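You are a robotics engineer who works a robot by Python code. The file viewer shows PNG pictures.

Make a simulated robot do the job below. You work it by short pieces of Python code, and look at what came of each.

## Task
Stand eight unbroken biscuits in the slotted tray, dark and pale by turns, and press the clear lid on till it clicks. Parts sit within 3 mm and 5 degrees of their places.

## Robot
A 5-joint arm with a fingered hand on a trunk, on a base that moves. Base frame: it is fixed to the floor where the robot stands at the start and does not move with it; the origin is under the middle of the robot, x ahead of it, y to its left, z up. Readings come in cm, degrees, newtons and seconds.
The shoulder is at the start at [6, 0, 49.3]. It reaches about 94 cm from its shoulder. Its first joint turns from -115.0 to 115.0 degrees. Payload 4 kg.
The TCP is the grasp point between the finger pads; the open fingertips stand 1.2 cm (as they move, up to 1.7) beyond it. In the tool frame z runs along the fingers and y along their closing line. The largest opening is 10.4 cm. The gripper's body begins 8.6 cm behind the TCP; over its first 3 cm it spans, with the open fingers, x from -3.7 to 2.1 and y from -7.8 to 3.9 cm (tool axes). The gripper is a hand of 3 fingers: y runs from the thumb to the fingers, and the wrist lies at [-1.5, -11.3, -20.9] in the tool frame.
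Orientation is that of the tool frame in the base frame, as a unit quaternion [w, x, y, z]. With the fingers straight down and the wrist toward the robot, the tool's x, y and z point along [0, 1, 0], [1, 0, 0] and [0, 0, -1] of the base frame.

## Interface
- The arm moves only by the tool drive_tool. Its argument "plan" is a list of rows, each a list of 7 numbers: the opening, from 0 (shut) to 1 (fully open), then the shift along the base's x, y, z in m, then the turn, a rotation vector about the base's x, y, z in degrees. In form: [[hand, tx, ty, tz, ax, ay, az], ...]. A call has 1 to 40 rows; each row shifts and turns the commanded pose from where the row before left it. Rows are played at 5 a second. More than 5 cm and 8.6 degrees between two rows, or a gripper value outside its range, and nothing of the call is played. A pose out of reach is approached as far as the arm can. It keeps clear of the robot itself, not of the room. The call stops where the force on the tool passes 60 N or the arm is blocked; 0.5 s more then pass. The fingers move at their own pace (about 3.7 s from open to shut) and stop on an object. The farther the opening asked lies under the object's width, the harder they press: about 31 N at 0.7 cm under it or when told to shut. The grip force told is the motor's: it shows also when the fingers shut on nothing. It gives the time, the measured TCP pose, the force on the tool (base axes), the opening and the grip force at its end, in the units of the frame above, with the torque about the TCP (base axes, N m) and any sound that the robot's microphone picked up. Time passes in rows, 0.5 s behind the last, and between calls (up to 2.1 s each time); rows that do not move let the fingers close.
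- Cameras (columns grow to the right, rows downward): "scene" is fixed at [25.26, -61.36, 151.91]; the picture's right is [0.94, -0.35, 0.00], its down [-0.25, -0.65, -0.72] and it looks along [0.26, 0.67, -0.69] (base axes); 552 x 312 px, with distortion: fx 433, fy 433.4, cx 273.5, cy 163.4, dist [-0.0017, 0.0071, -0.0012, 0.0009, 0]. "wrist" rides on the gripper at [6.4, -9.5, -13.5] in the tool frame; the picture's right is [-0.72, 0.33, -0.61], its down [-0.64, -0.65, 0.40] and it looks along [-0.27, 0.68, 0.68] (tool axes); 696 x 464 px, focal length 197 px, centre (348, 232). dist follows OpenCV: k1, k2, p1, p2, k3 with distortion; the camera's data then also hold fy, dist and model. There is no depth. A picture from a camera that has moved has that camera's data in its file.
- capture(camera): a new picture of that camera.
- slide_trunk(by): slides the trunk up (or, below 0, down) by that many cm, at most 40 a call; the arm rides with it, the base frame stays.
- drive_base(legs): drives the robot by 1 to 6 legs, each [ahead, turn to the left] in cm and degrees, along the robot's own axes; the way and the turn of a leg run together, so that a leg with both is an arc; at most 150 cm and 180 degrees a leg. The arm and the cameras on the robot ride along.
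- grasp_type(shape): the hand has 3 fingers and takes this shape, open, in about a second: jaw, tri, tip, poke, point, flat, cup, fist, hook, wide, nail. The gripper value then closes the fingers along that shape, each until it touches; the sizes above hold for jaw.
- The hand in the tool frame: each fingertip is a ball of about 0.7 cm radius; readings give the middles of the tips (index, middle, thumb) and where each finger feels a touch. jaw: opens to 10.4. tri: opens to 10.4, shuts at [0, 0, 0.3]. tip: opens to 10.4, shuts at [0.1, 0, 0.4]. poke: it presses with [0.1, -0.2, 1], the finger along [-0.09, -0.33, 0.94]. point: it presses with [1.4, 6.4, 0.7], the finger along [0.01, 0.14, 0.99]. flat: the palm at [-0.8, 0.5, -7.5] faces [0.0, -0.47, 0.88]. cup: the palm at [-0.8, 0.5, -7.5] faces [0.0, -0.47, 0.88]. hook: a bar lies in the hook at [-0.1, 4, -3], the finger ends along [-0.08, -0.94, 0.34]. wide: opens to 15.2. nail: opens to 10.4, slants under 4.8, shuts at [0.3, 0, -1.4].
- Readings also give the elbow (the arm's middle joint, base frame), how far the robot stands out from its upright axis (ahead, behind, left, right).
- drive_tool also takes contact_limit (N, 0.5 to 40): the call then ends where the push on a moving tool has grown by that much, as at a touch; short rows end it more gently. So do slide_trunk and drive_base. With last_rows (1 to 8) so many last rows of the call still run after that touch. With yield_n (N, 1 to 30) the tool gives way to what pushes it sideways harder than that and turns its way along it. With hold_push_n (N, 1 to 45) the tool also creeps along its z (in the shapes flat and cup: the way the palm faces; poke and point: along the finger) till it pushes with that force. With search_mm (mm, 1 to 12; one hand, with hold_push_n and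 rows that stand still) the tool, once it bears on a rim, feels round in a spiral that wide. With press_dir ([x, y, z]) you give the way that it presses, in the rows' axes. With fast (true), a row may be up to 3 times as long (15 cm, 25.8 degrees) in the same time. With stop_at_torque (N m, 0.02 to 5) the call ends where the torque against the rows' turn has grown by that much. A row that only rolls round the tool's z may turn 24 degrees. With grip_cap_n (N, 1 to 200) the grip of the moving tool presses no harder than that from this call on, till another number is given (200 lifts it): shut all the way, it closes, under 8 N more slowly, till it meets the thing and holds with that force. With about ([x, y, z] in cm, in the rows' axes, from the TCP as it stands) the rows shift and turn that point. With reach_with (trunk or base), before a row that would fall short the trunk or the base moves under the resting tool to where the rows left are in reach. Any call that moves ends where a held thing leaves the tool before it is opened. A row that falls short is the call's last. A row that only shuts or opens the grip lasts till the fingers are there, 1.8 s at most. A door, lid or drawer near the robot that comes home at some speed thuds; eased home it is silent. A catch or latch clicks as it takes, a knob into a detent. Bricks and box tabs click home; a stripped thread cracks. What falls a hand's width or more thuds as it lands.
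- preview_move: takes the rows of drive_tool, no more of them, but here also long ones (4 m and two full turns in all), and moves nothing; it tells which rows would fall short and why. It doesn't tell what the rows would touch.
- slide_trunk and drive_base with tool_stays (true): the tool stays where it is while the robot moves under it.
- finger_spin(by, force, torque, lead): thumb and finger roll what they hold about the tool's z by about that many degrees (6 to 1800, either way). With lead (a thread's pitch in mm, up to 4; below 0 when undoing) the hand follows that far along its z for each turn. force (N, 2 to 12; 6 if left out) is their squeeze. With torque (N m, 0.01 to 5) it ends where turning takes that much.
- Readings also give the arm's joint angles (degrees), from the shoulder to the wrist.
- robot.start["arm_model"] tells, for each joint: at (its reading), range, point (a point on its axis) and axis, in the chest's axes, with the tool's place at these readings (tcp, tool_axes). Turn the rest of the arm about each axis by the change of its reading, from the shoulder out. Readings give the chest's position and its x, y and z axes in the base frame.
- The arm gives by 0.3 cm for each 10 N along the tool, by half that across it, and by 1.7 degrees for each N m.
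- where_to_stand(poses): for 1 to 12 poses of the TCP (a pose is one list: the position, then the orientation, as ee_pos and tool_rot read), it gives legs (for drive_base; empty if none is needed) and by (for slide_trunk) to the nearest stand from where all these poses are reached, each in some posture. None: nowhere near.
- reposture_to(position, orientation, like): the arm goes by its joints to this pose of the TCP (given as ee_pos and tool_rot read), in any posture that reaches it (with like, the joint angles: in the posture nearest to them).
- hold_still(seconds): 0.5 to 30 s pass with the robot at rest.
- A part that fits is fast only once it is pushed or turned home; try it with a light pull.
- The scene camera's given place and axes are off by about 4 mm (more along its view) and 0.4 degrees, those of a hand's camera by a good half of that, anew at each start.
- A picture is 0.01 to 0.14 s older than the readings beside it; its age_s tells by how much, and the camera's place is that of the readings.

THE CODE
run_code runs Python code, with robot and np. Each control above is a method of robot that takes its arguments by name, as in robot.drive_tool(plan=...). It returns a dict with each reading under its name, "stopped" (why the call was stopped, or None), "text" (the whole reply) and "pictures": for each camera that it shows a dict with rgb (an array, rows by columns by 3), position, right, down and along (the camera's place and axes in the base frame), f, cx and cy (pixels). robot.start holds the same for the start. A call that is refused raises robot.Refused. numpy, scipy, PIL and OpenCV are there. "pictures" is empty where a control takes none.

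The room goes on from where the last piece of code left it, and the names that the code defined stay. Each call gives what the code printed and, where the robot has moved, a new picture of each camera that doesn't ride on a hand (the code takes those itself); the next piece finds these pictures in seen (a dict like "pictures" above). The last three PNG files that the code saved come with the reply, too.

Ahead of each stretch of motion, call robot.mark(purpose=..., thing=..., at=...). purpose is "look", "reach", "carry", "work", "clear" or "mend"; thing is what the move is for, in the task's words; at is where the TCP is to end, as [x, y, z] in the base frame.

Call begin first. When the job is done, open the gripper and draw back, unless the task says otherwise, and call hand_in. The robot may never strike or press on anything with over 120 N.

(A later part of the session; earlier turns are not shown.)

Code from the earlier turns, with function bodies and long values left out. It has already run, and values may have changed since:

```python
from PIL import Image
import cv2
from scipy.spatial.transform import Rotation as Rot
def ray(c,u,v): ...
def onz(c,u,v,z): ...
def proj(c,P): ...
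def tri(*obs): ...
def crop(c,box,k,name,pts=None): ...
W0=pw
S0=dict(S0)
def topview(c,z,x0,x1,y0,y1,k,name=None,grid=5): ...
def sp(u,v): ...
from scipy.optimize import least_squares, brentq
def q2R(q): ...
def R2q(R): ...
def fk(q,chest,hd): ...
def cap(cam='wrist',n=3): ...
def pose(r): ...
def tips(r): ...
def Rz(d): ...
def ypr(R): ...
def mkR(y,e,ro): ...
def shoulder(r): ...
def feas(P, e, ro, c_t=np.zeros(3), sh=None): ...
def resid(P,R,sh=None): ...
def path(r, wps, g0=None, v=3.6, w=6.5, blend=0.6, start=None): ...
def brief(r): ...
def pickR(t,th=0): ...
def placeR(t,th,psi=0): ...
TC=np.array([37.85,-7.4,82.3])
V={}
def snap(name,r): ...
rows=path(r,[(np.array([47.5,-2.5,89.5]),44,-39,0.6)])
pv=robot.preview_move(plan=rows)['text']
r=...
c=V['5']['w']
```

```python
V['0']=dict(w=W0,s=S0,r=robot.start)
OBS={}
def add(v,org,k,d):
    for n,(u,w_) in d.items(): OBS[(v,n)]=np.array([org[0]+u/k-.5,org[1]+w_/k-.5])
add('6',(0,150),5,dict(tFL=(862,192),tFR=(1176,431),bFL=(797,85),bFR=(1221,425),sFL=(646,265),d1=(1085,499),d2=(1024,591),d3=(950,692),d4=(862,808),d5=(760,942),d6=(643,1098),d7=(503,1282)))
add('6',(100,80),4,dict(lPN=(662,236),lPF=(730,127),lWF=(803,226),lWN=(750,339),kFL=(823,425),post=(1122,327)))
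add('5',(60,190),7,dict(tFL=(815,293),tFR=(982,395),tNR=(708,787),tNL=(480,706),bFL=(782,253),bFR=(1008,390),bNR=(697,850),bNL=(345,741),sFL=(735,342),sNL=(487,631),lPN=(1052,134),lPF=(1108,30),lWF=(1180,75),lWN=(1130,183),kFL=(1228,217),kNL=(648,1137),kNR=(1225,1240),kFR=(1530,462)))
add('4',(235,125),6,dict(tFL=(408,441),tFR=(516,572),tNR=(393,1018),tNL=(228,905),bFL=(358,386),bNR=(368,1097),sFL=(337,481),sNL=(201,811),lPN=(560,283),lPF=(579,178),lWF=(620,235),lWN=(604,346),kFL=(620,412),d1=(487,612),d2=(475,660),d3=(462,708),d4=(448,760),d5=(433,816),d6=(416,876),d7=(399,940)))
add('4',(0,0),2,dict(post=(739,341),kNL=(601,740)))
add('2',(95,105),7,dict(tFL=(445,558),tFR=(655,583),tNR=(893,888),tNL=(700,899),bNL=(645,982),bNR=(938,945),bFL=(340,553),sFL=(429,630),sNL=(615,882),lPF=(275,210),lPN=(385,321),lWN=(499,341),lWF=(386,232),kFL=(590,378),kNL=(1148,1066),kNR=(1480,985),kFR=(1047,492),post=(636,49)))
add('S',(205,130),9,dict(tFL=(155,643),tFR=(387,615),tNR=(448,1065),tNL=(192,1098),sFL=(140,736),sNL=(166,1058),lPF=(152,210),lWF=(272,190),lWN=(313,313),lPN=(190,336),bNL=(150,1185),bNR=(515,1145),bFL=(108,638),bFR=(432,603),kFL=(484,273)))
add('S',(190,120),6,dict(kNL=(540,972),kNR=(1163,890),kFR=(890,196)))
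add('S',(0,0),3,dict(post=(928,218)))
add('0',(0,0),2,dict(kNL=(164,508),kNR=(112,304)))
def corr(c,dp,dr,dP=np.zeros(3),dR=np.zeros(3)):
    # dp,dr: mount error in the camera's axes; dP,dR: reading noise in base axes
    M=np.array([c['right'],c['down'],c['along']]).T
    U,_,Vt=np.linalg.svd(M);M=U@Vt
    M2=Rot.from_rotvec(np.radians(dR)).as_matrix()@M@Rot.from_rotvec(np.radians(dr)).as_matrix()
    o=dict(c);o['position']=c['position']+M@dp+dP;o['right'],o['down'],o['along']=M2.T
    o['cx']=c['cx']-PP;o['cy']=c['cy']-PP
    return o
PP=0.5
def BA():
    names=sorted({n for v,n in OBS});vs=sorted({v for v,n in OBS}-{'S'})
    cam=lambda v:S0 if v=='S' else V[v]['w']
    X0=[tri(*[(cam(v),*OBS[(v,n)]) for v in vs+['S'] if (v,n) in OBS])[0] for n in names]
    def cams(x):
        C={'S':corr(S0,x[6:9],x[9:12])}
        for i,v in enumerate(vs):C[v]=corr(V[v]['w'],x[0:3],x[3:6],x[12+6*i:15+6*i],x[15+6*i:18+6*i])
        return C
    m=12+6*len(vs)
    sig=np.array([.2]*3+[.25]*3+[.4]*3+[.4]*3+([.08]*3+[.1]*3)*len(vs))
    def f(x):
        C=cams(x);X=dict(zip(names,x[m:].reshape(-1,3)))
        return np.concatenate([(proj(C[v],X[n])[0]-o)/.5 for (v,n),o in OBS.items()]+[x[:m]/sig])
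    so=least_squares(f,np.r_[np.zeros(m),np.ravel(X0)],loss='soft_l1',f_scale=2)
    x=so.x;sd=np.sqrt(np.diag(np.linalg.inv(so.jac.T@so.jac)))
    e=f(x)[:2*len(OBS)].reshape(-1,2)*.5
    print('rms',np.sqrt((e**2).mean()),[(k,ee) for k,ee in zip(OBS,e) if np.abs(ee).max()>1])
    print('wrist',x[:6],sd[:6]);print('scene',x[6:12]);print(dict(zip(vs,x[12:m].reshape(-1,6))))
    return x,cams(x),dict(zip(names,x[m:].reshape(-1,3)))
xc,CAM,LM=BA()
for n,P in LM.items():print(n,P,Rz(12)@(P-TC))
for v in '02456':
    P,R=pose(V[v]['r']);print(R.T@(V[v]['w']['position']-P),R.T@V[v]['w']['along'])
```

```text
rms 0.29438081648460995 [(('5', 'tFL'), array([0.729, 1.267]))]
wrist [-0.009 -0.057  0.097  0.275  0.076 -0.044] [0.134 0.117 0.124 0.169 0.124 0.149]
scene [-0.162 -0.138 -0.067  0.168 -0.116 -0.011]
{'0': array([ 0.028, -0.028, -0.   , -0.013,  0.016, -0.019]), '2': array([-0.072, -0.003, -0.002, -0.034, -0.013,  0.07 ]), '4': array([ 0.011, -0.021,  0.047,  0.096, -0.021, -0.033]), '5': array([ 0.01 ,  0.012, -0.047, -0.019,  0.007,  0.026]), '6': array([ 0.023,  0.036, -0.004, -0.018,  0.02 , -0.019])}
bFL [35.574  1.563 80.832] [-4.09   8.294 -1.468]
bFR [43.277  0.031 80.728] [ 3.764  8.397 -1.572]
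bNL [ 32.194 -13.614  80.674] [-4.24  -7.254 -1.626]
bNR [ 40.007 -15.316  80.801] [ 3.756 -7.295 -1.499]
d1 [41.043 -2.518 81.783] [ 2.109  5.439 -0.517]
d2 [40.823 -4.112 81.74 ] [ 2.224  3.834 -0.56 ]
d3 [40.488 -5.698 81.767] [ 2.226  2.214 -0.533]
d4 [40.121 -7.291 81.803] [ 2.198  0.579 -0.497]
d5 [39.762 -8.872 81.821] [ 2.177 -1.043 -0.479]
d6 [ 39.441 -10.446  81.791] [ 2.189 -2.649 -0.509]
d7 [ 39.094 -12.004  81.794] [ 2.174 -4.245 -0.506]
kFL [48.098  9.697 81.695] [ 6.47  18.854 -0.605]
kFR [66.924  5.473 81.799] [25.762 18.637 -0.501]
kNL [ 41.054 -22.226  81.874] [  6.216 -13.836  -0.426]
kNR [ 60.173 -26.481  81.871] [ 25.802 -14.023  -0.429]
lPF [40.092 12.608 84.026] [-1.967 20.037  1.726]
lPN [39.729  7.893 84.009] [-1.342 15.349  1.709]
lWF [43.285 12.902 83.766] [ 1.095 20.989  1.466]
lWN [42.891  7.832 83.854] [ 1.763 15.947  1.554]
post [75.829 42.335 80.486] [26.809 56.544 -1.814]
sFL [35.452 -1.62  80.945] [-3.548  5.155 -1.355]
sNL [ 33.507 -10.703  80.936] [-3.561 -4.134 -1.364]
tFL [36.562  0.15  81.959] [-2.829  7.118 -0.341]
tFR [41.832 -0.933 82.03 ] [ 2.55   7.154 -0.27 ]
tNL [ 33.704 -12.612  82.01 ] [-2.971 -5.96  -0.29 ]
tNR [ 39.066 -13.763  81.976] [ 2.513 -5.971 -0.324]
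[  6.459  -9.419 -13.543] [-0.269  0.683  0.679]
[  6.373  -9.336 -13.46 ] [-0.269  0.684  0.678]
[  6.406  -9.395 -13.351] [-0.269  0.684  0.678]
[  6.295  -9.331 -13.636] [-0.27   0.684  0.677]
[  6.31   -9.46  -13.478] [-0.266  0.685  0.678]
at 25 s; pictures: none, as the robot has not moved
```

```python
from scipy.ndimage import map_coordinates
def samp(c,P,ch=None):
    uv=proj(c,P);return np.stack([map_coordinates(c['rgb'][...,i].astype(float),[uv[:,1],uv[:,0]],order=1,mode='nearest') for i in range(3)],1)
# floor height by texture agreement
for ctr in [(50.5,-8),(53,-1.2),(58,-1.3),(53,-16)]:
    g=np.array([[ctr[0]+a,ctr[1]+b] for a in np.arange(-2,2,.1) for b in np.arange(-1,1,.1)])
    out=[]
    for pair in [('5','6'),('S','6')]:
        zs=np.arange(79,81.2,.05);sc=[]
        for z in zs:
            P=np.c_[g,np.full(len(g),z)];sc.append(np.corrcoef(samp(CAM[pair[0]],P)[:,0],samp(CAM[pair[1]],P)[:,0])[0,1])
        out.append((round(zs[np.argmax(sc)],2),round(max(sc),2)))
    print(ctr,out)
a=np.hstack([topview(CAM[v],81.2,42,67,-23,9,22,grid=2) for v in ['S','5','6']]);Image.fromarray(a).save('a.png')
# tray floor: foot of the far side wall in view 6
for u,v in [(1090,441),(1032,512),(960,600),(880,704),(792,820),(684,958),(562,1122),(470,1236),(310,1440)]:
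    o,d=ray(CAM['6'],u/5-.5,150+v/5-.5);o=Rz(12)@(o-TC);d=Rz(12)@d
    print(o+d*(2.3-o[0])/d[0]+[0,0,TC[2]])
print('lid foot',tri((CAM['6'],1016/5-.5,150+104/5-.5),(CAM['5'],60+887/7-.5,190+236/7-.5),(CAM['4'],235+405/6-.5,125+382/6-.5),(CAM['2'],95+375/7-.5,105+526/7-.5),(CAM['S'],*sp(192,577))))
```

```text
(50.5, -8) [(np.float64(80.4), np.float64(0.95)), (np.float64(80.4), np.float64(0.89))]
(53, -1.2) [(np.float64(80.45), np.float64(0.97)), (np.float64(80.4), np.float64(0.87))]
(58, -1.3) [(np.float64(80.4), np.float64(0.94)), (np.float64(80.4), np.float64(0.91))]
(53, -16) [(np.float64(80.4), np.float64(0.97)), (np.float64(80.4), np.float64(0.89))]
[ 2.3    6.94  80.022]
[ 2.3    5.42  79.943]
[ 2.3    3.732 79.852]
[ 2.3    1.976 79.906]
[ 2.3    0.28  79.992]
[ 2.3   -1.462 79.997]
[ 2.3   -3.189 80.147]
[ 2.3   -4.26  80.082]
[ 2.3   -5.896 80.072]
lid foot (array([38.169,  3.8  , 79.956]), [0.1, 0.08, 0.13, 0.06, 0.09])
at 25 s; pictures: a.png
```

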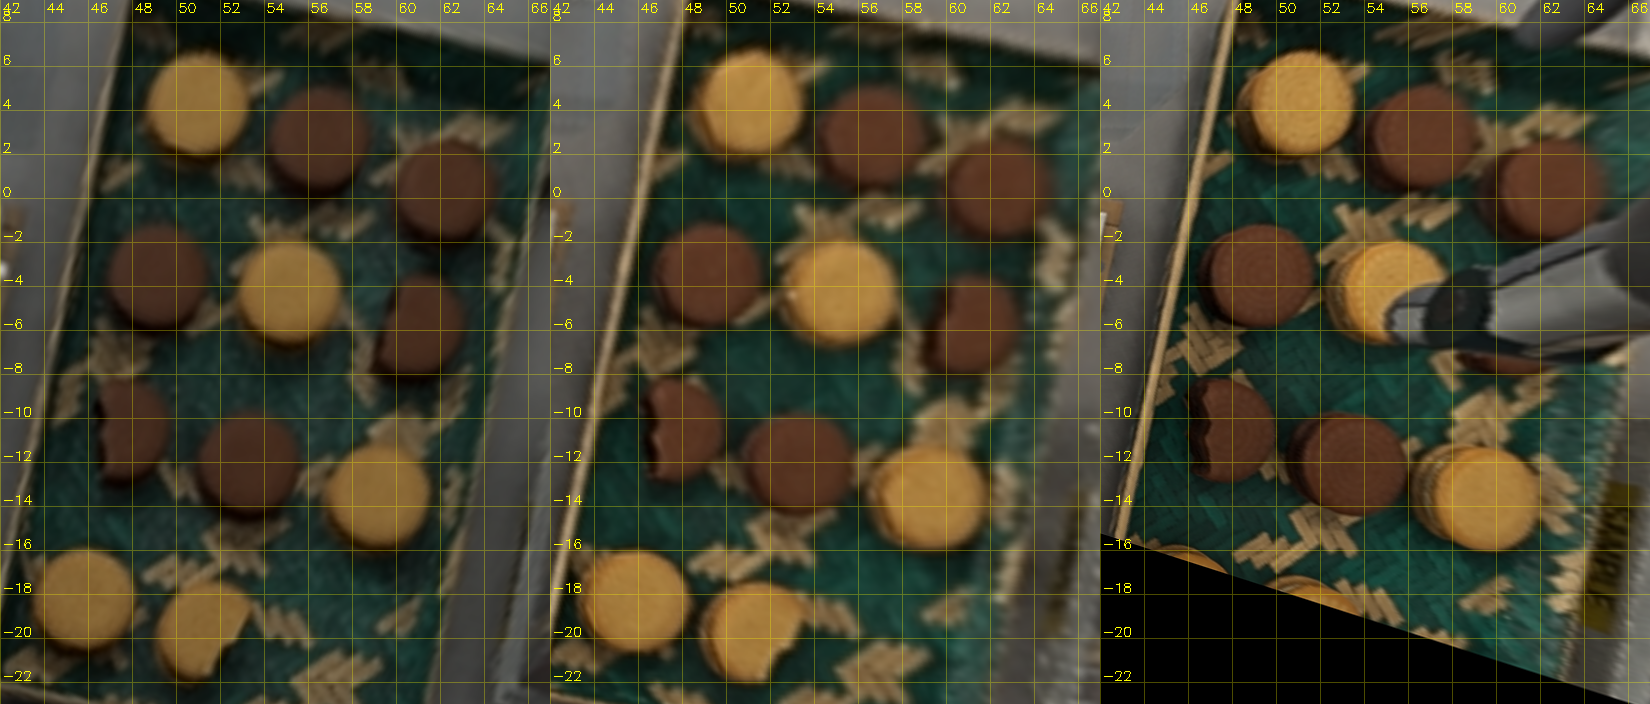

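```python
B0=dict(p1=(51,4.3),d1=(49.2,-3.5),p2=(45.8,-18.3),d2=(56.6,2.8),p3=(55.2,-4.2),d3=(53.3,-12.1),p4=(59.2,-13.6),d4=(62.3,.4))
def edges(c,ctr,z,R=2.3,half=100):
    d=np.array(ctr)-c['position'][:2];a0=np.arctan2(d[1],d[0]);out=[]
    for a in a0+np.radians(np.arange(-half,half+1,8)):
        rr=np.arange(R-.7,R+.7,.02)
        P=np.c_[ctr[0]+rr*np.cos(a),ctr[1]+rr*np.sin(a),np.full(len(rr),z)]
        I=samp(c,P);f=I[:,0]-I[:,1]
        if I[-10:,0].mean()>I[-10:,1].mean()-5: continue
        f=I[:,0];hi=f[:8].mean();lo=f[-8:].mean()
        if hi-lo<20:continue
        i=np.nonzero(f>(hi+lo)/2)[0][-1];out.append(proj(c,P[i])[0])
    return np.array(out)
E={}
for n,ct in B0.items():
    for v in ['S','5','6','2']:
        if v=='6' and n in('p2','p3'):continue
        e=edges(CAM[v],ct,81.45)
        if len(e):E[(n,v)]=[ray(CAM[v],*q) for q in e]
nm=list(B0)
def f(x):
    out=[]
    for (n,v),rs in E.items():
        c=x[2+2*nm.index(n):4+2*nm.index(n)]
        for o,d in rs:
            P=o+d*(x[0]-o[2])/d[2];out.append((np.linalg.norm(P[:2]-c)-x[1])/.05)
    return out
so=least_squares(f,np.r_[81.45,2.3,np.ravel(list(B0.values()))],loss='soft_l1')
print(so.x[:2],np.std(f(so.x))*.05);BC=dict(zip(nm,so.x[2:].reshape(-1,2)));print(BC)
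an=np.radians(np.arange(0,360,8))
def circ(c,z,R=2.3):return np.c_[c[0]+R*np.cos(an),c[1]+R*np.sin(an),np.full(len(an),z)]
crop(CAM['6'],(240,175,380,330),9,'a.png',proj(CAM['6'],np.vstack([circ(BC[n],z) for n in nm for z in(80.4,so.x[0])])))
crop(CAM['0'],(0,175,60,265),14,'b.png',proj(CAM['0'],np.vstack([circ(BC['p2'],z) for z in(80.4,so.x[0])])))
```

```text
[81.507  2.233] 0.09151619813559475
{'p1': array([50.93 ,  4.196]), 'd1': array([49.102, -3.575]), 'p2': array([ 45.786, -18.332]), 'd2': array([56.455,  2.691]), 'p3': array([55.114, -4.301]), 'd3': array([ 53.25 , -12.092]), 'p4': array([ 59.182, -13.624]), 'd4': array([62.154,  0.481])}
at 25 s; pictures: a.png, b.png
```

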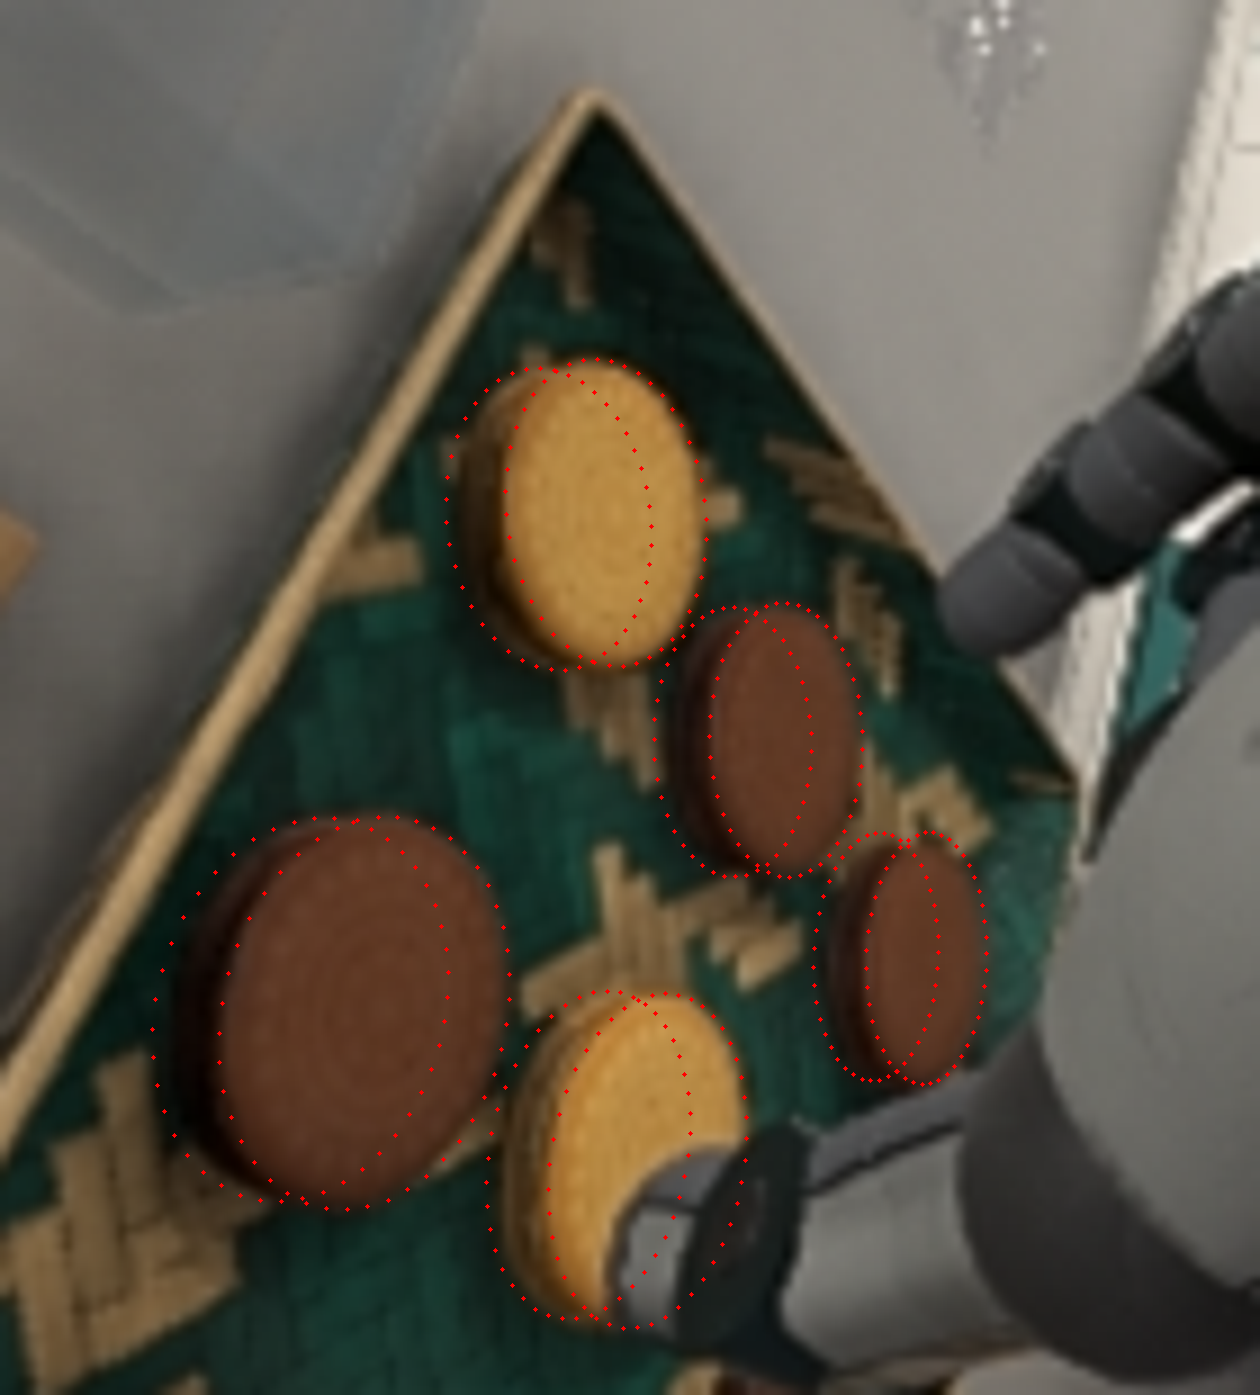

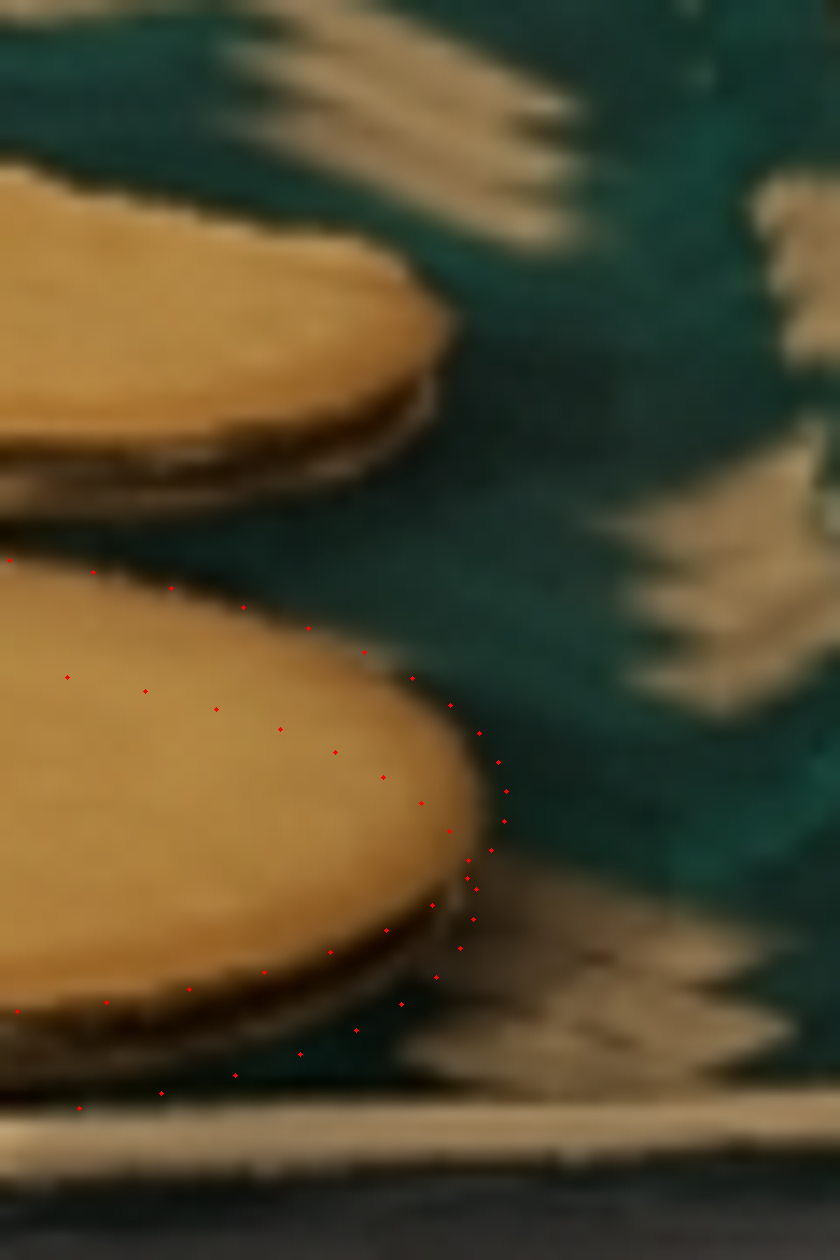

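```python
TH=-12.3
TC0=TC.copy()
TRAY=TC0+Rz(-12)@np.array([-0.18,0.585,0]);TRAY[2]=82.0
PITCH=1.617
def slot(k,z):
    C=TRAY+Rz(TH)@np.array([0,(3.5-k)*PITCH,0]);C[2]=z;return C
G=Rot.from_euler('x',1.4,degrees=True).as_matrix()
c_t=np.array([0.03,-0.02,0.42])
SH=np.array([-6.53,-42.64])
def tslot(k):
    return brentq(lambda t:resid(slot(k,82.8)-placeR(t,TH)@G.T@c_t,placeR(t,TH)@G.T),5,70)
TS=[tslot(k) for k in range(8)];print(TS,TRAY)
def pickpose(n,k,z):
    _,e,ro=ypr(pickR(TS[k])@G.T)
    C=np.array([BC[n][0]+.05,BC[n][1],z]);R=feas(C,e,ro,c_t)
    return C-R@c_t,e,ro,R
def go(r,wps,g0=None,v=3.6,w=6.5,blend=.6,extra=[],**kw):
    rows=path(r,wps,g0,v,w,blend,start=best(r))+extra
    pv=robot.preview_move(plan=rows)['text']
    assert pv.startswith('every'),pv
    r=robot.drive_tool(plan=rows,**kw);brief(r);return r
CT=np.array([6.38,-9.42,-13.5])
def best(r):
    # mean of the tool reading and the hand camera's place (independent noise)
    P,R=pose(r)
    if 'cam' not in r: r['cam']=robot.capture(camera='wrist')['pictures']['wrist']['position']
    return (P+r['cam']-R@CT)/2,R
def wc(v):
    c=dict(V[v]['w']);P,R=pose(V[v]['r']);c['position']=(c['position']+P+R@CT)/2
    return corr(c,xc[0:3],xc[3:6])
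def sc(v):return corr(V[v]['s'],xc[6:9],xc[9:12])
P,e,ro,R=pickpose('p1',0,82.6)
robot.mark(purpose='reach',thing='first pale biscuit',at=[float(a) for a in pickpose('p1',0,81.15)[0]])
print(P,ypr(R))
r=go(r,[(P+[0,0,2],e,ro,.6),(P,e,ro,.6)],v=2.5);snap('7',r)
c=wc('7');crop(c,(260,190,420,350),8,'a.png',proj(c,np.vstack([circ(BC[n],z) for n in nm for z in(81.5,)]+[tips(r)])))
c=sc('7');crop(c,(240,130,320,210),12,'b.png',proj(c,np.vstack([circ(BC[n],z) for n in nm for z in(81.5,)]+[tips(r)])))
```

```text
[13.143912684421045, 20.18107531224449, 25.243190230442586, 29.436169037861468, 33.111420223467114, 36.434793305117076, 39.50021164498275, 42.36698606962397] [37.796 -6.79  82.   ]
[50.931  4.242 83.016] [ 39.074  49.745 -20.599]
t 26.5 P [50.92  4.09 83.02] ypr [ 39.007  49.806 -20.917] F [0.2, -0.1, 0.2] M [0.04, -0.01, 0.0] open 6.3 ff 0.0 tips [[0.02, 3.87, 0.46], [-0.92, -0.4, -4.71], [0.04, -3.92, 0.3]] stop None res -0.00
  > joints allow a turn about the tool's z of: [0.0, 0.0]
at 27 s; pictures: scene, a.png, b.png
```

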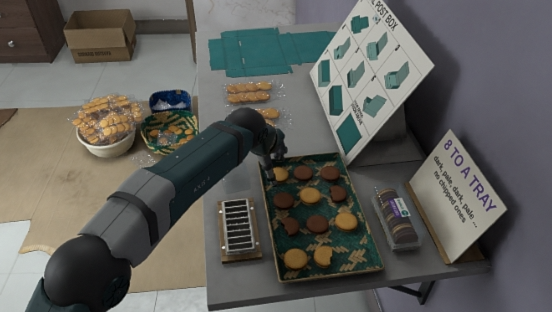

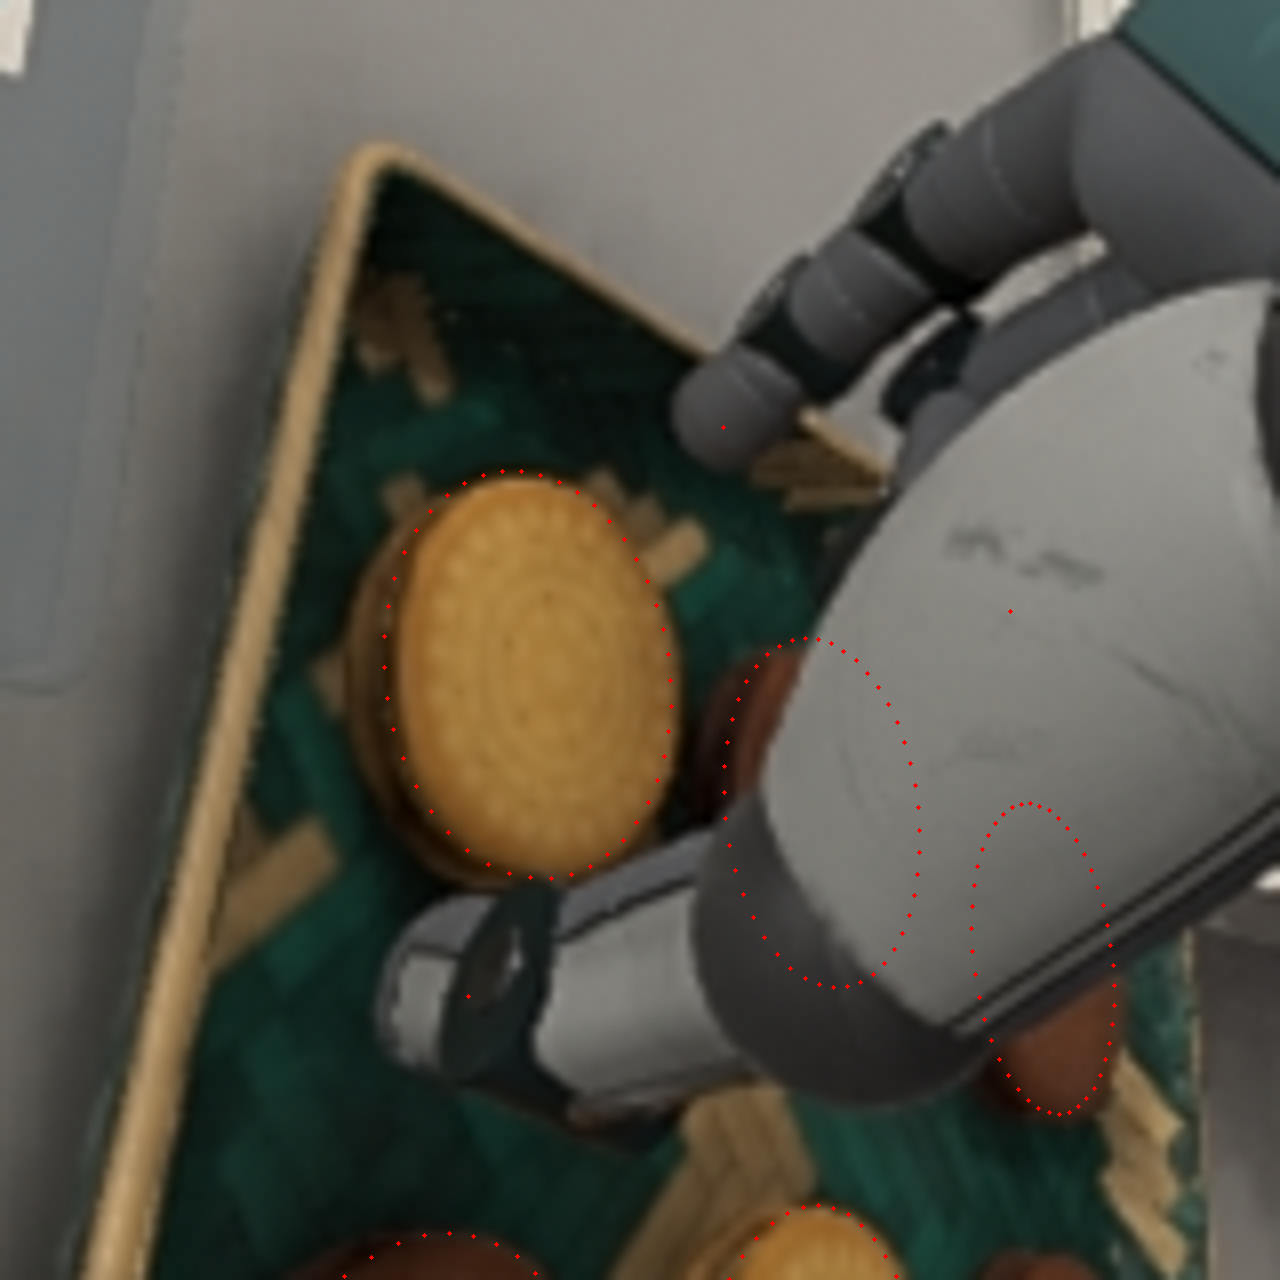

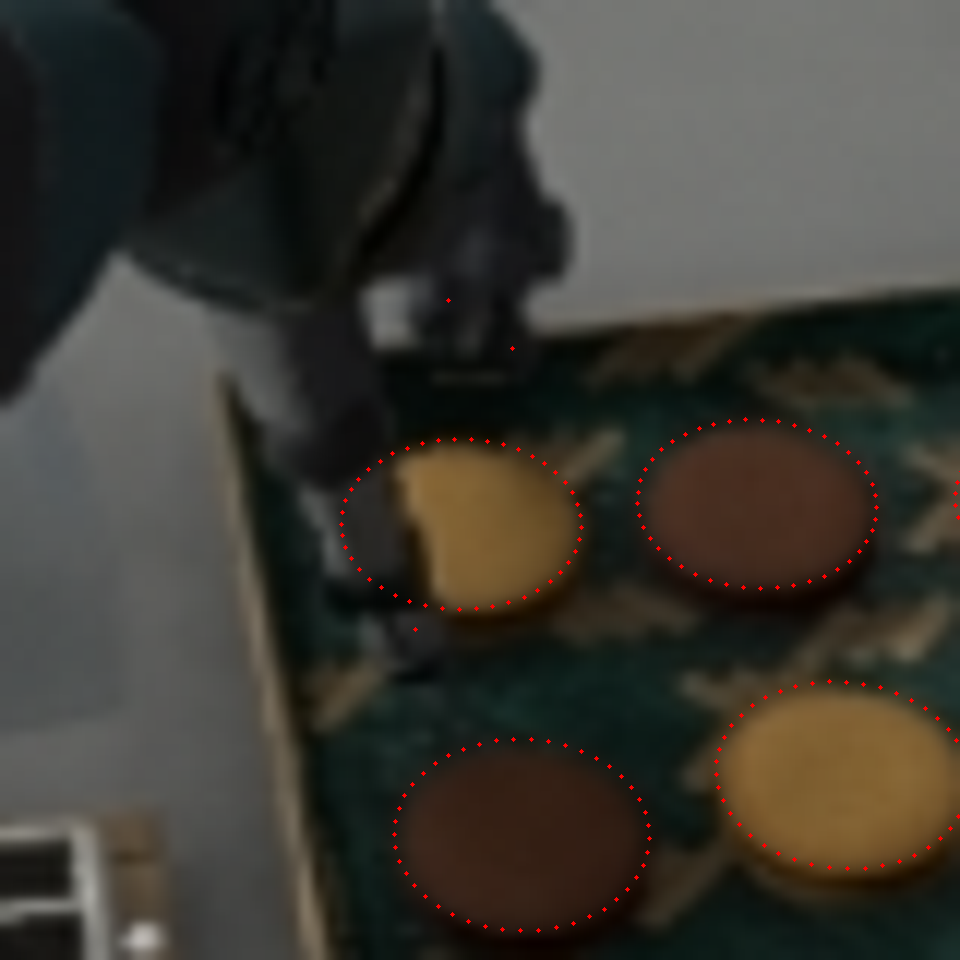

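```python
def Gm(g):return Rot.from_euler('x',g,degrees=True).as_matrix()
def tslot(k,g,psi=0):
    return brentq(lambda t:resid(slot(k,82.8)-placeR(t,TH,psi)@Gm(g).T@c_t,placeR(t,TH,psi)@Gm(g).T),5,70)
for k in range(3):print(k,[[round(tslot(k,g,psi),1) for psi in(0,2)] for g in(-.5,0,.5,1)])
c=wc('7');pts=proj(c,np.array(list(LM.values())));print(dict(zip(LM,pts.round(1))))
crop(c,(0,60,350,400),4,'a.png',pts)
```

```text
0 [[25.0, 27.6], [22.6, 25.2], [19.8, 22.5], [16.5, 19.3]]
1 [[29.0, 31.5], [27.0, 29.5], [24.8, 27.3], [22.4, 24.9]]
2 [[32.4, 34.9], [30.7, 33.2], [28.9, 31.3], [27.0, 29.4]]
{'bFL': array([-28.1, 324.4]), 'bFR': array([226.4, 337.3]), 'bNL': array([ 2363.6, -2260.1]), 'bNR': array([ -74.5, 1255.4]), 'd1': array([170.4, 414.6]), 'd2': array([152.8, 468.2]), 'd3': array([127.3, 535.9]), 'd4': array([ 93.4, 623.6]), 'd5': array([ 49.4, 737.1]), 'd6': array([ -6.8, 884.6]), 'd7': array([ -89.2, 1098.2]), 'kFL': array([304.8, 208.9]), 'kFR': array([402.5, 271.8]), 'kNL': array([-422.1, 3461.8]), 'kNR': array([432.3, 709.2]), 'lPF': array([222.4, 108.4]), 'lPN': array([199.1, 173.2]), 'lWF': array([270.7, 138.4]), 'lWN': array([259.5, 198.1]), 'post': array([390.1, 129.2]), 'sFL': array([-112.8,  461.7]), 'sNL': array([-4481.3,  5641.7]), 'tFL': array([ -1.2, 372.9]), 'tFR': array([201.5, 366.6]), 'tNL': array([ 3956.9, -4683.9]), 'tNR': array([-181. , 1416.8])}
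at 27 s; pictures: a.png
```

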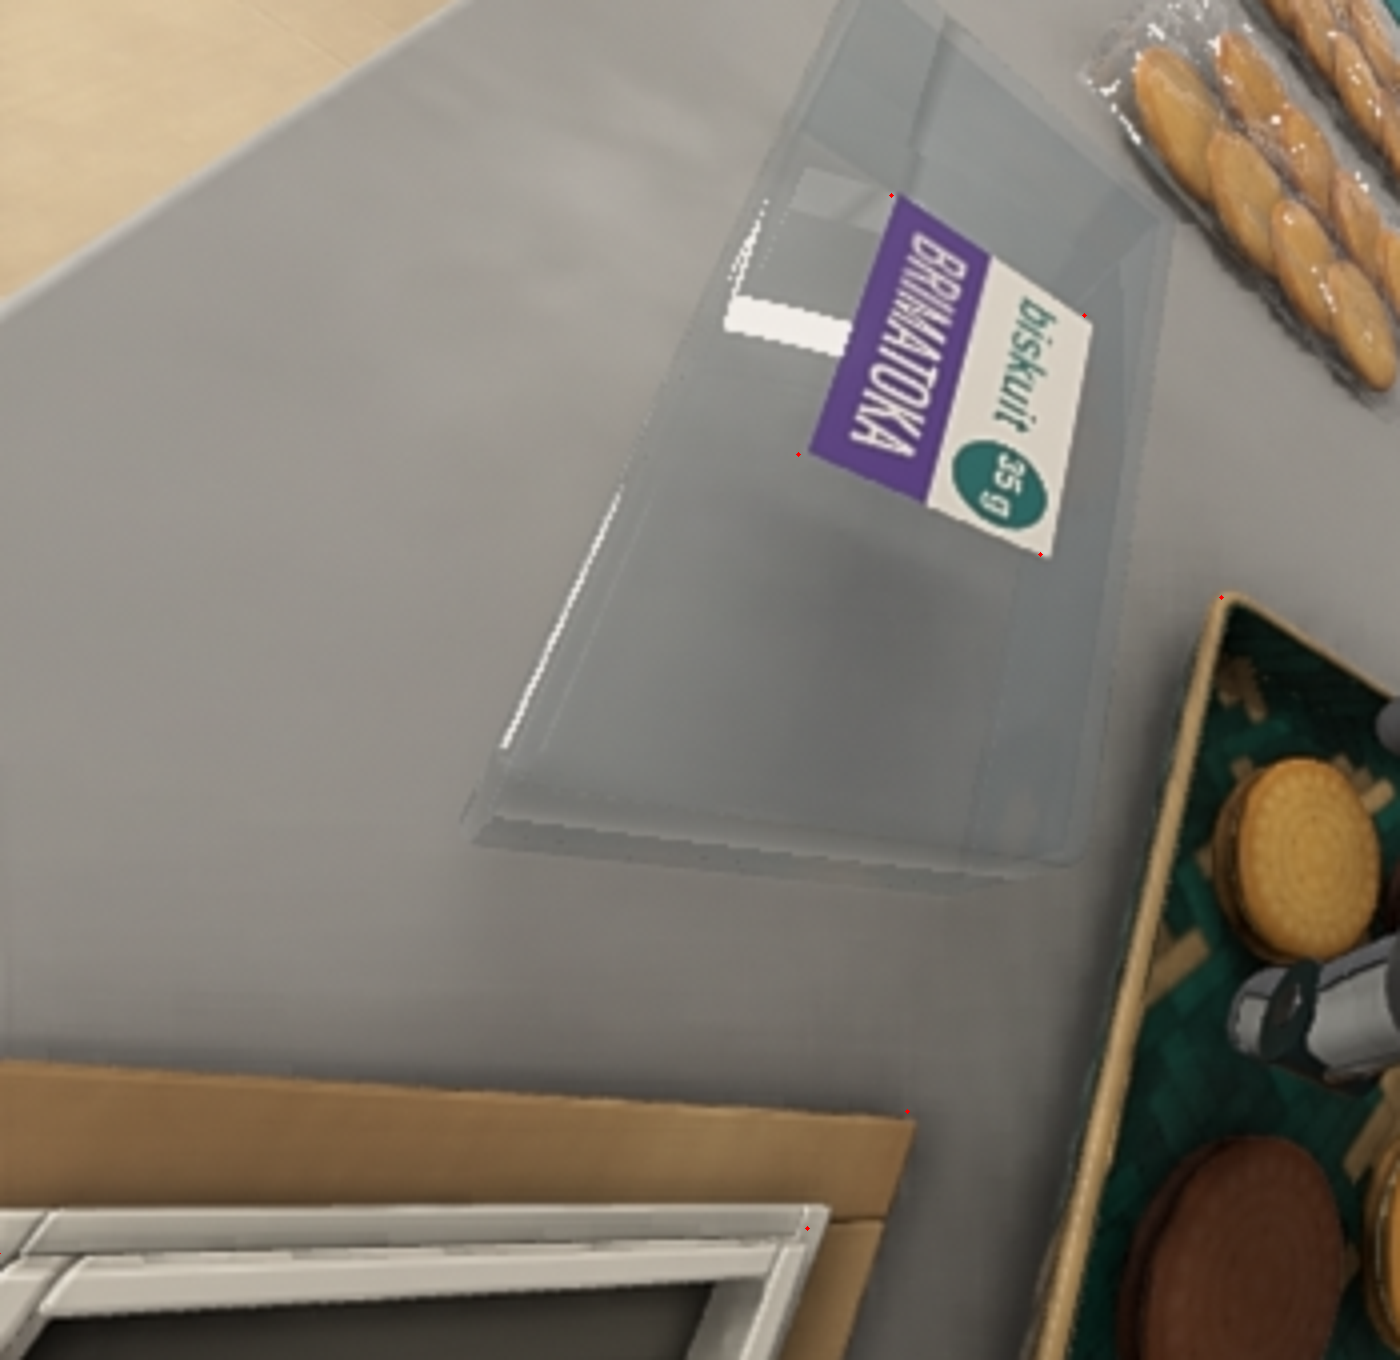

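```python
add('7',(0,60),4,dict(lPF=(898,190),lPN=(807,453),lWF=(1093,323),lWN=(1050,559),kFL=(1230,598),bFR=(917,1120),tFR=(828,1206)))
for v in V:
    P_,R_=pose(V[v]['r']);V[v]['w0']=V[v]['w'];V[v]['w']=dict(V[v]['w']);V[v]['w']['position']=(V[v]['w']['position']+P_+R_@CT)/2
def snap(name,r):
    w=cap();P_,R_=pose(r);w2=dict(w);w2['position']=(w['position']+P_+R_@CT)/2
    V[name]=dict(w=w2,w0=w,s=cap('scene'),r=r);return V[name]
def wc(v):return corr(V[v]['w'],xc[0:3],xc[3:6])
xc,CAM,LM=BA()
for n,P in LM.items():print(n,P,Rz(-TH)@(P-TRAY))
c=wc('7');print(proj(c,best(r)[0]+np.array(r['fingertips'])@pose(r)[1].T))
c=CAM['7'];crop(c,(260,190,420,350),8,'a.png',proj(c,np.vstack([circ(BC[n]+[.05,0],z) for n in nm for z in(81.45,)])))
for v in '24567':
    rr=V[v]['r'];ch=np.array([-7.40,-48.58,rr['chest position'][2]])
    Pf,Rf,_=fk(rr['joint angles'],ch,81.61);P_,R_=pose(rr);print(v,Pf-P_,V[v]['w0']['position']-R_@CT-P_,Rot.from_matrix(Rf@R_.T).as_rotvec(degrees=True))
```

```text
rms 0.3215464862330897 [(('5', 'tFL'), array([0.754, 1.182])), (('4', 'lPN'), array([ 0.439, -1.062])), (('4', 'lWF'), array([-0.617,  1.285]))]
wrist [-0.087 -0.022  0.114  0.221  0.137  0.02 ] [0.125 0.111 0.121 0.144 0.116 0.139]
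scene [-0.15  -0.087 -0.086  0.173 -0.102  0.05 ]
{'0': array([ 0.033, -0.022,  0.002, -0.009,  0.011, -0.008]), '2': array([-0.064, -0.01 ,  0.006, -0.02 , -0.024,  0.051]), '4': array([ 0.018,  0.002,  0.018,  0.112, -0.003, -0.045]), '5': array([ 0.015,  0.022, -0.025, -0.001, -0.017,  0.021]), '6': array([ 0.053,  0.02 ,  0.033, -0.033, -0.007, -0.022]), '7': array([-0.053, -0.013, -0.039, -0.016,  0.027,  0.022])}
bFL [35.6    1.546 80.801] [-3.921  7.677 -1.199]
bFR [43.209 -0.104 80.91 ] [ 3.865  7.686 -1.09 ]
bNL [ 32.205 -13.618  80.612] [-4.008 -7.862 -1.388]
bNR [ 40.011 -15.34   80.746] [ 3.986 -7.881 -1.254]
d1 [41.063 -2.54  81.75 ] [ 2.286  4.849 -0.25 ]
d2 [40.841 -4.133 81.703] [ 2.409  3.245 -0.297]
d3 [40.505 -5.717 81.727] [ 2.418  1.626 -0.273]
d4 [40.136 -7.31  81.759] [ 2.397 -0.009 -0.241]
d5 [39.776 -8.891 81.774] [ 2.383 -1.631 -0.226]
d6 [ 39.453 -10.466  81.74 ] [ 2.402 -3.238 -0.26 ]
d7 [ 39.104 -12.025  81.74 ] [ 2.394 -4.835 -0.26 ]
kFL [48.143  9.642 81.702] [ 6.61  18.26  -0.298]
kFR [66.932  5.384 81.789] [25.874 18.102 -0.211]
kNL [ 41.049 -22.255  81.81 ] [  6.473 -14.417  -0.19 ]
kNR [ 60.162 -26.537  81.811] [ 26.059 -14.529  -0.189]
lPF [40.047 12.489 84.119] [-1.907 19.316  2.119]
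lPN [39.71   7.823 84.044] [-1.242 14.686  2.044]
lWF [43.328 12.775 83.744] [ 1.238 20.295  1.744]
lWN [42.892  7.708 83.888] [ 1.891 15.251  1.888]
post [75.814 42.127 80.557] [26.725 55.894 -1.443]
sFL [35.474 -1.633 80.907] [-3.367  4.544 -1.093]
sNL [ 33.518 -10.713  80.882] [-3.343 -4.744 -1.118]
tFL [36.585  0.134 81.925] [-2.657  6.508 -0.075]
tFR [41.974 -0.822 81.775] [ 2.812  6.721 -0.225]
tNL [ 33.713 -12.625  81.954] [-2.746 -6.57  -0.046]
tNR [ 39.071 -13.787  81.924] [ 2.736 -6.564 -0.076]
[[351.326 242.355]
 [387.816 265.227]
 [320.035 313.386]]
2 [-0.067  0.103  0.046] [0.092 0.015 0.005] [ 0.091 -0.013  0.032]
4 [-0.203 -0.075  0.051] [ 0.059  0.024 -0.139] [ 0.054 -0.13   0.036]
5 [-0.103 -0.03  -0.09 ] [0.039 0.054 0.171] [-0.007 -0.051 -0.064]
6 [-0.161 -0.07  -0.15 ] [ 0.051 -0.065  0.01 ] [0.058 0.033 0.072]
7 [-0.225 -0.021 -0.113] [ 0.096 -0.001  0.122] [0.069 0.04  0.013]
at 27 s; pictures: a.png
```

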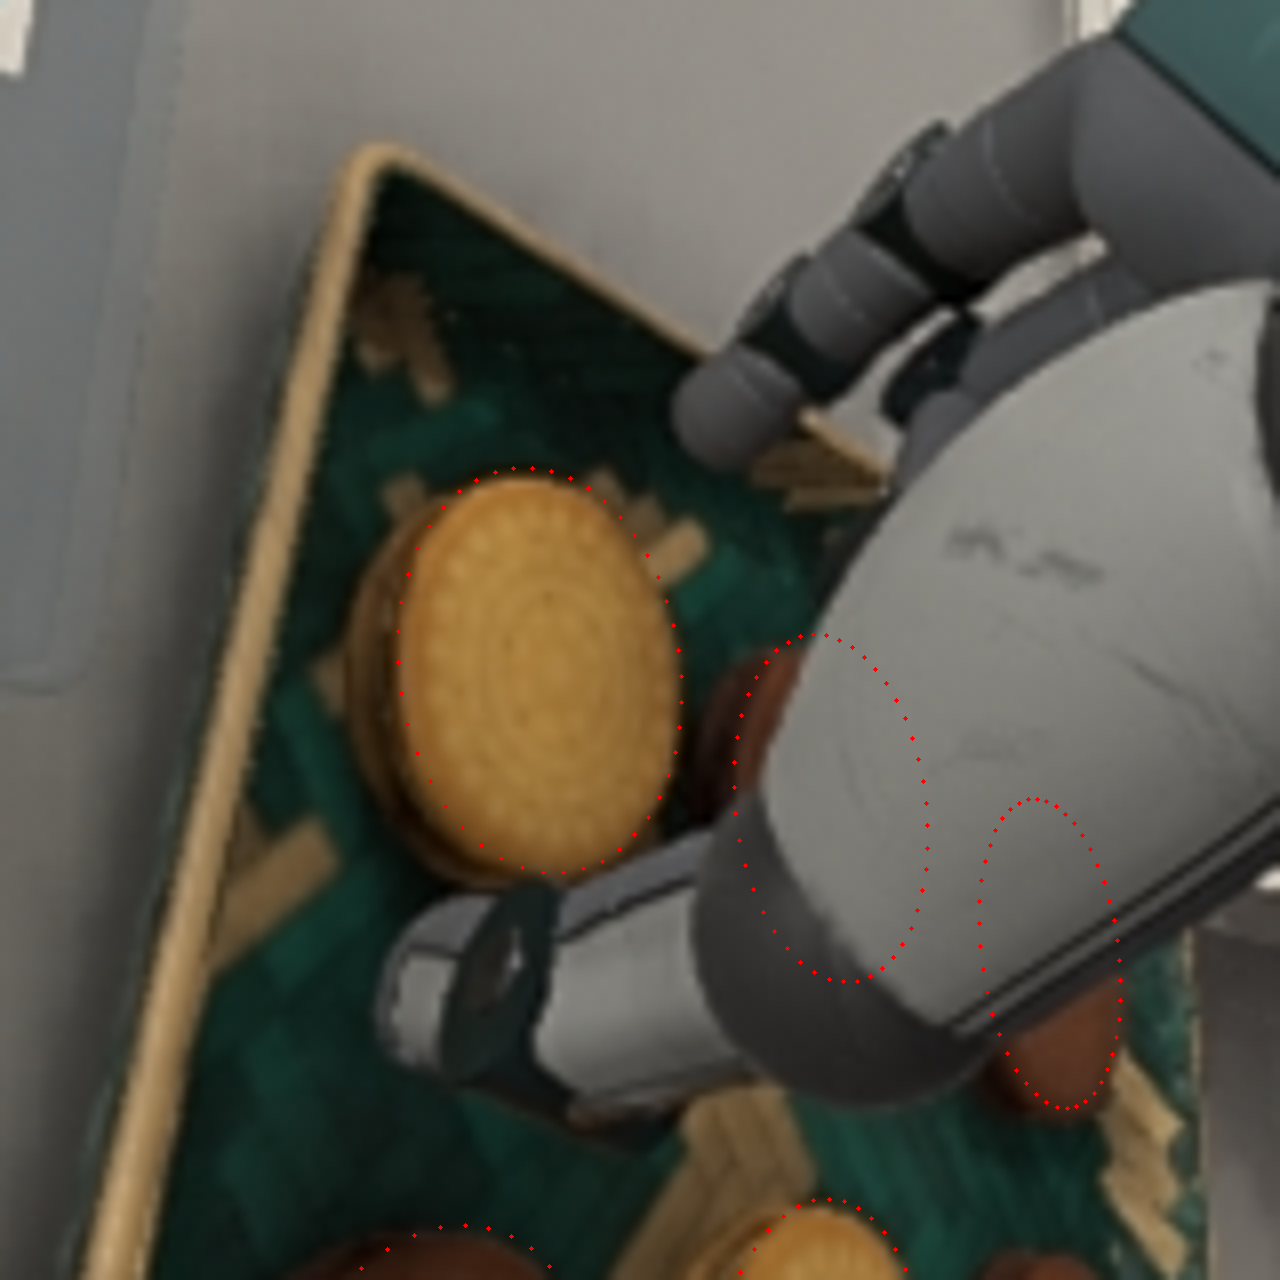

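```python
GA=[-.2,0,.4,.8,1,1,1,1];PS=[2.3,1,0,0,0,0,0,0]
TS=[tslot(k,GA[k],PS[k]) for k in range(8)];print(np.round(TS,1))
def pickpose(n,k,z):
    _,e,ro=ypr(pickR(TS[k])@Gm(GA[k]).T)
    C=np.array([BC[n][0]+.03,BC[n][1]-.07,z]);R=feas(C,e,ro,c_t)
    return C-R@c_t,e,ro,R
P1,e,ro,R=pickpose('p1',0,81.8);P,e,ro,R=pickpose('p1',0,81.17)
r=go(r,[(P1,e,ro,.56),(P,e,ro,.56)],g0=.6,v=.5,w=6,contact_limit=3);snap('8',r)
print(P,tips(r),best(r)[0])
c=wc('8');crop(c,(260,190,420,350),6,'a.png',proj(c,np.vstack([circ(BC['p1']+[.03,-.07],81.45),tips(r)])))
```

```text
[26.7 28.2 29.3 31.5 34.3 37.5 40.5 43.2]
t 28.6 P [50.68  4.19 81.57] ypr [ 40.262  45.406 -39.781] F [0.9, -0.6, 0.5] M [0.07, 0.01, -0.01] open 5.86 ff 0.2 tips [[0.05, 3.55, 0.39], [-0.92, -0.4, -4.71], [-0.02, -3.67, 0.28]] stop stopped in row 7: the force on the tool changed by as much as was asked; the commanded pose now lies on the row's line, as far along as the tool got res -0.14
  > touch: [[0.49, 4.65, -0.58], -, -]
  > joints allow a turn about the tool's z of: [0.0, 0.0]
  > stopped in row 7: the force on the tool changed by as much as was asked; the commanded pose now lies on the row's line, as far along as the tool got
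[50.814  4.198 81.559] [[51.96   7.505 81.208]
 [49.323  4.223 86.19 ]
 [49.621  0.674 81.32 ]] [50.659  4.202 81.524]
at 29 s; pictures: scene, a.png
```

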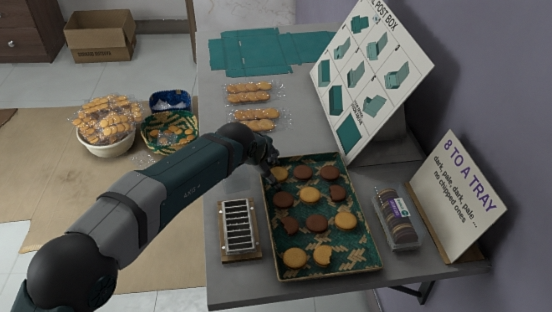

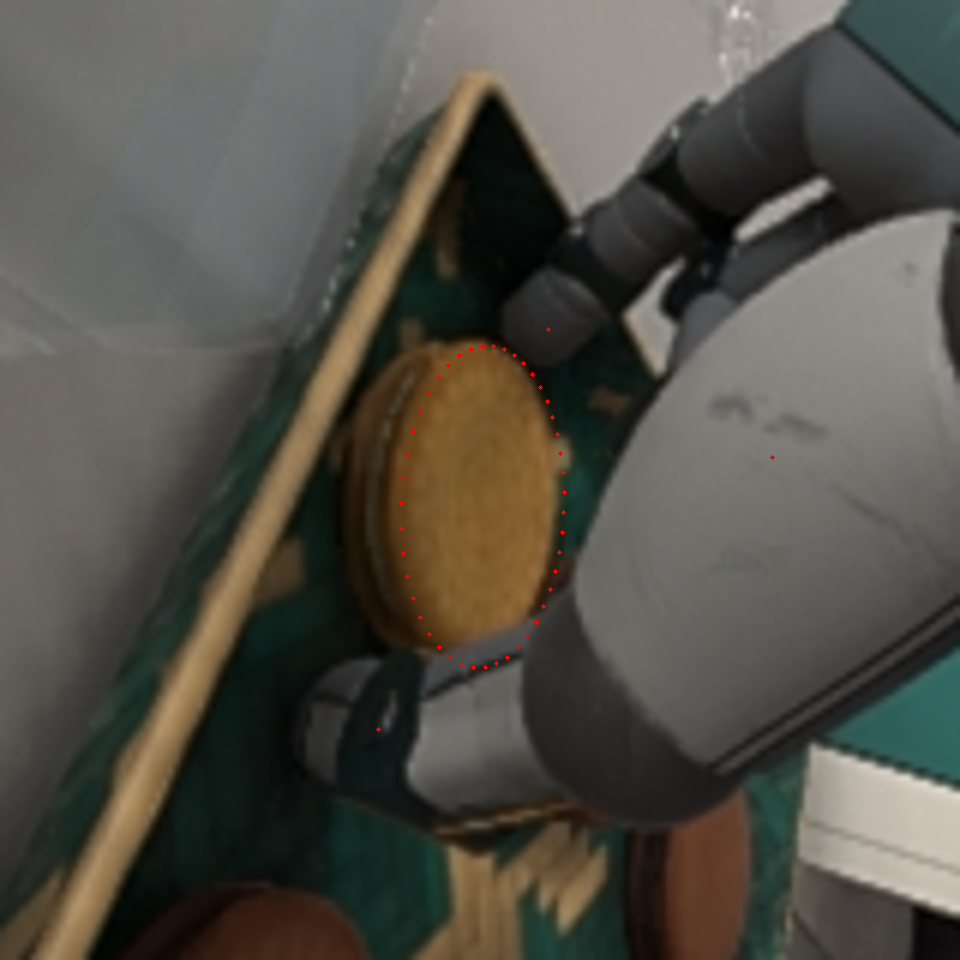

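```python
P_,R_=pose(r);print('touch at',P_+R_@[0.49,4.65,-0.58])
Sc0=corr(S0,xc[6:9],xc[9:12])
def shift(c1,c2,ctr,z,h=3.0,k=20):
    a=topview(c1,z,ctr[0]-h,ctr[0]+h,ctr[1]-h,ctr[1]+h,k,grid=0).astype(np.float32)
    b=topview(c2,z,ctr[0]-h-1,ctr[0]+h+1,ctr[1]-h-1,ctr[1]+h+1,k,grid=0).astype(np.float32)
    m=cv2.matchTemplate(b,a,cv2.TM_CCOEFF_NORMED);j,i=np.unravel_index(m.argmax(),m.shape)
    return np.array([(i-k)/k,-(j-k)/k]),round(float(m.max()),2)
for n in nm:print(n,shift(Sc0,sc('7'),BC[n],81.5),shift(Sc0,sc('8'),BC[n],81.5))
print('tray',shift(Sc0,sc('8'),TRAY+[-1,-4,0],82,4))
crop(sc('8'),(240,130,320,210),12,'b.png')
```

```text
touch at [51.534  8.813 81.879]
p1 (array([0.55, 0.05]), 0.82) (array([0.35, 0.25]), 0.88)
d1 (array([-0.05,  0.  ]), 0.95) (array([0. , 0.2]), 0.88)
p2 (array([0., 0.]), 0.99) (array([-0.05,  0.2 ]), 0.98)
d2 (array([0., 0.]), 0.97) (array([0. , 0.2]), 0.98)
p3 (array([ 0.05, -0.05]), 0.98) (array([0. , 0.2]), 0.99)
d3 (array([0., 0.]), 0.95) (array([-0.05,  0.25]), 0.98)
p4 (array([0., 0.]), 1.0) (array([-0.05,  0.2 ]), 0.99)
d4 (array([0., 0.]), 1.0) (array([0. , 0.2]), 0.99)
tray (array([0., 0.]), 0.96)
at 29 s; pictures: b.png
```

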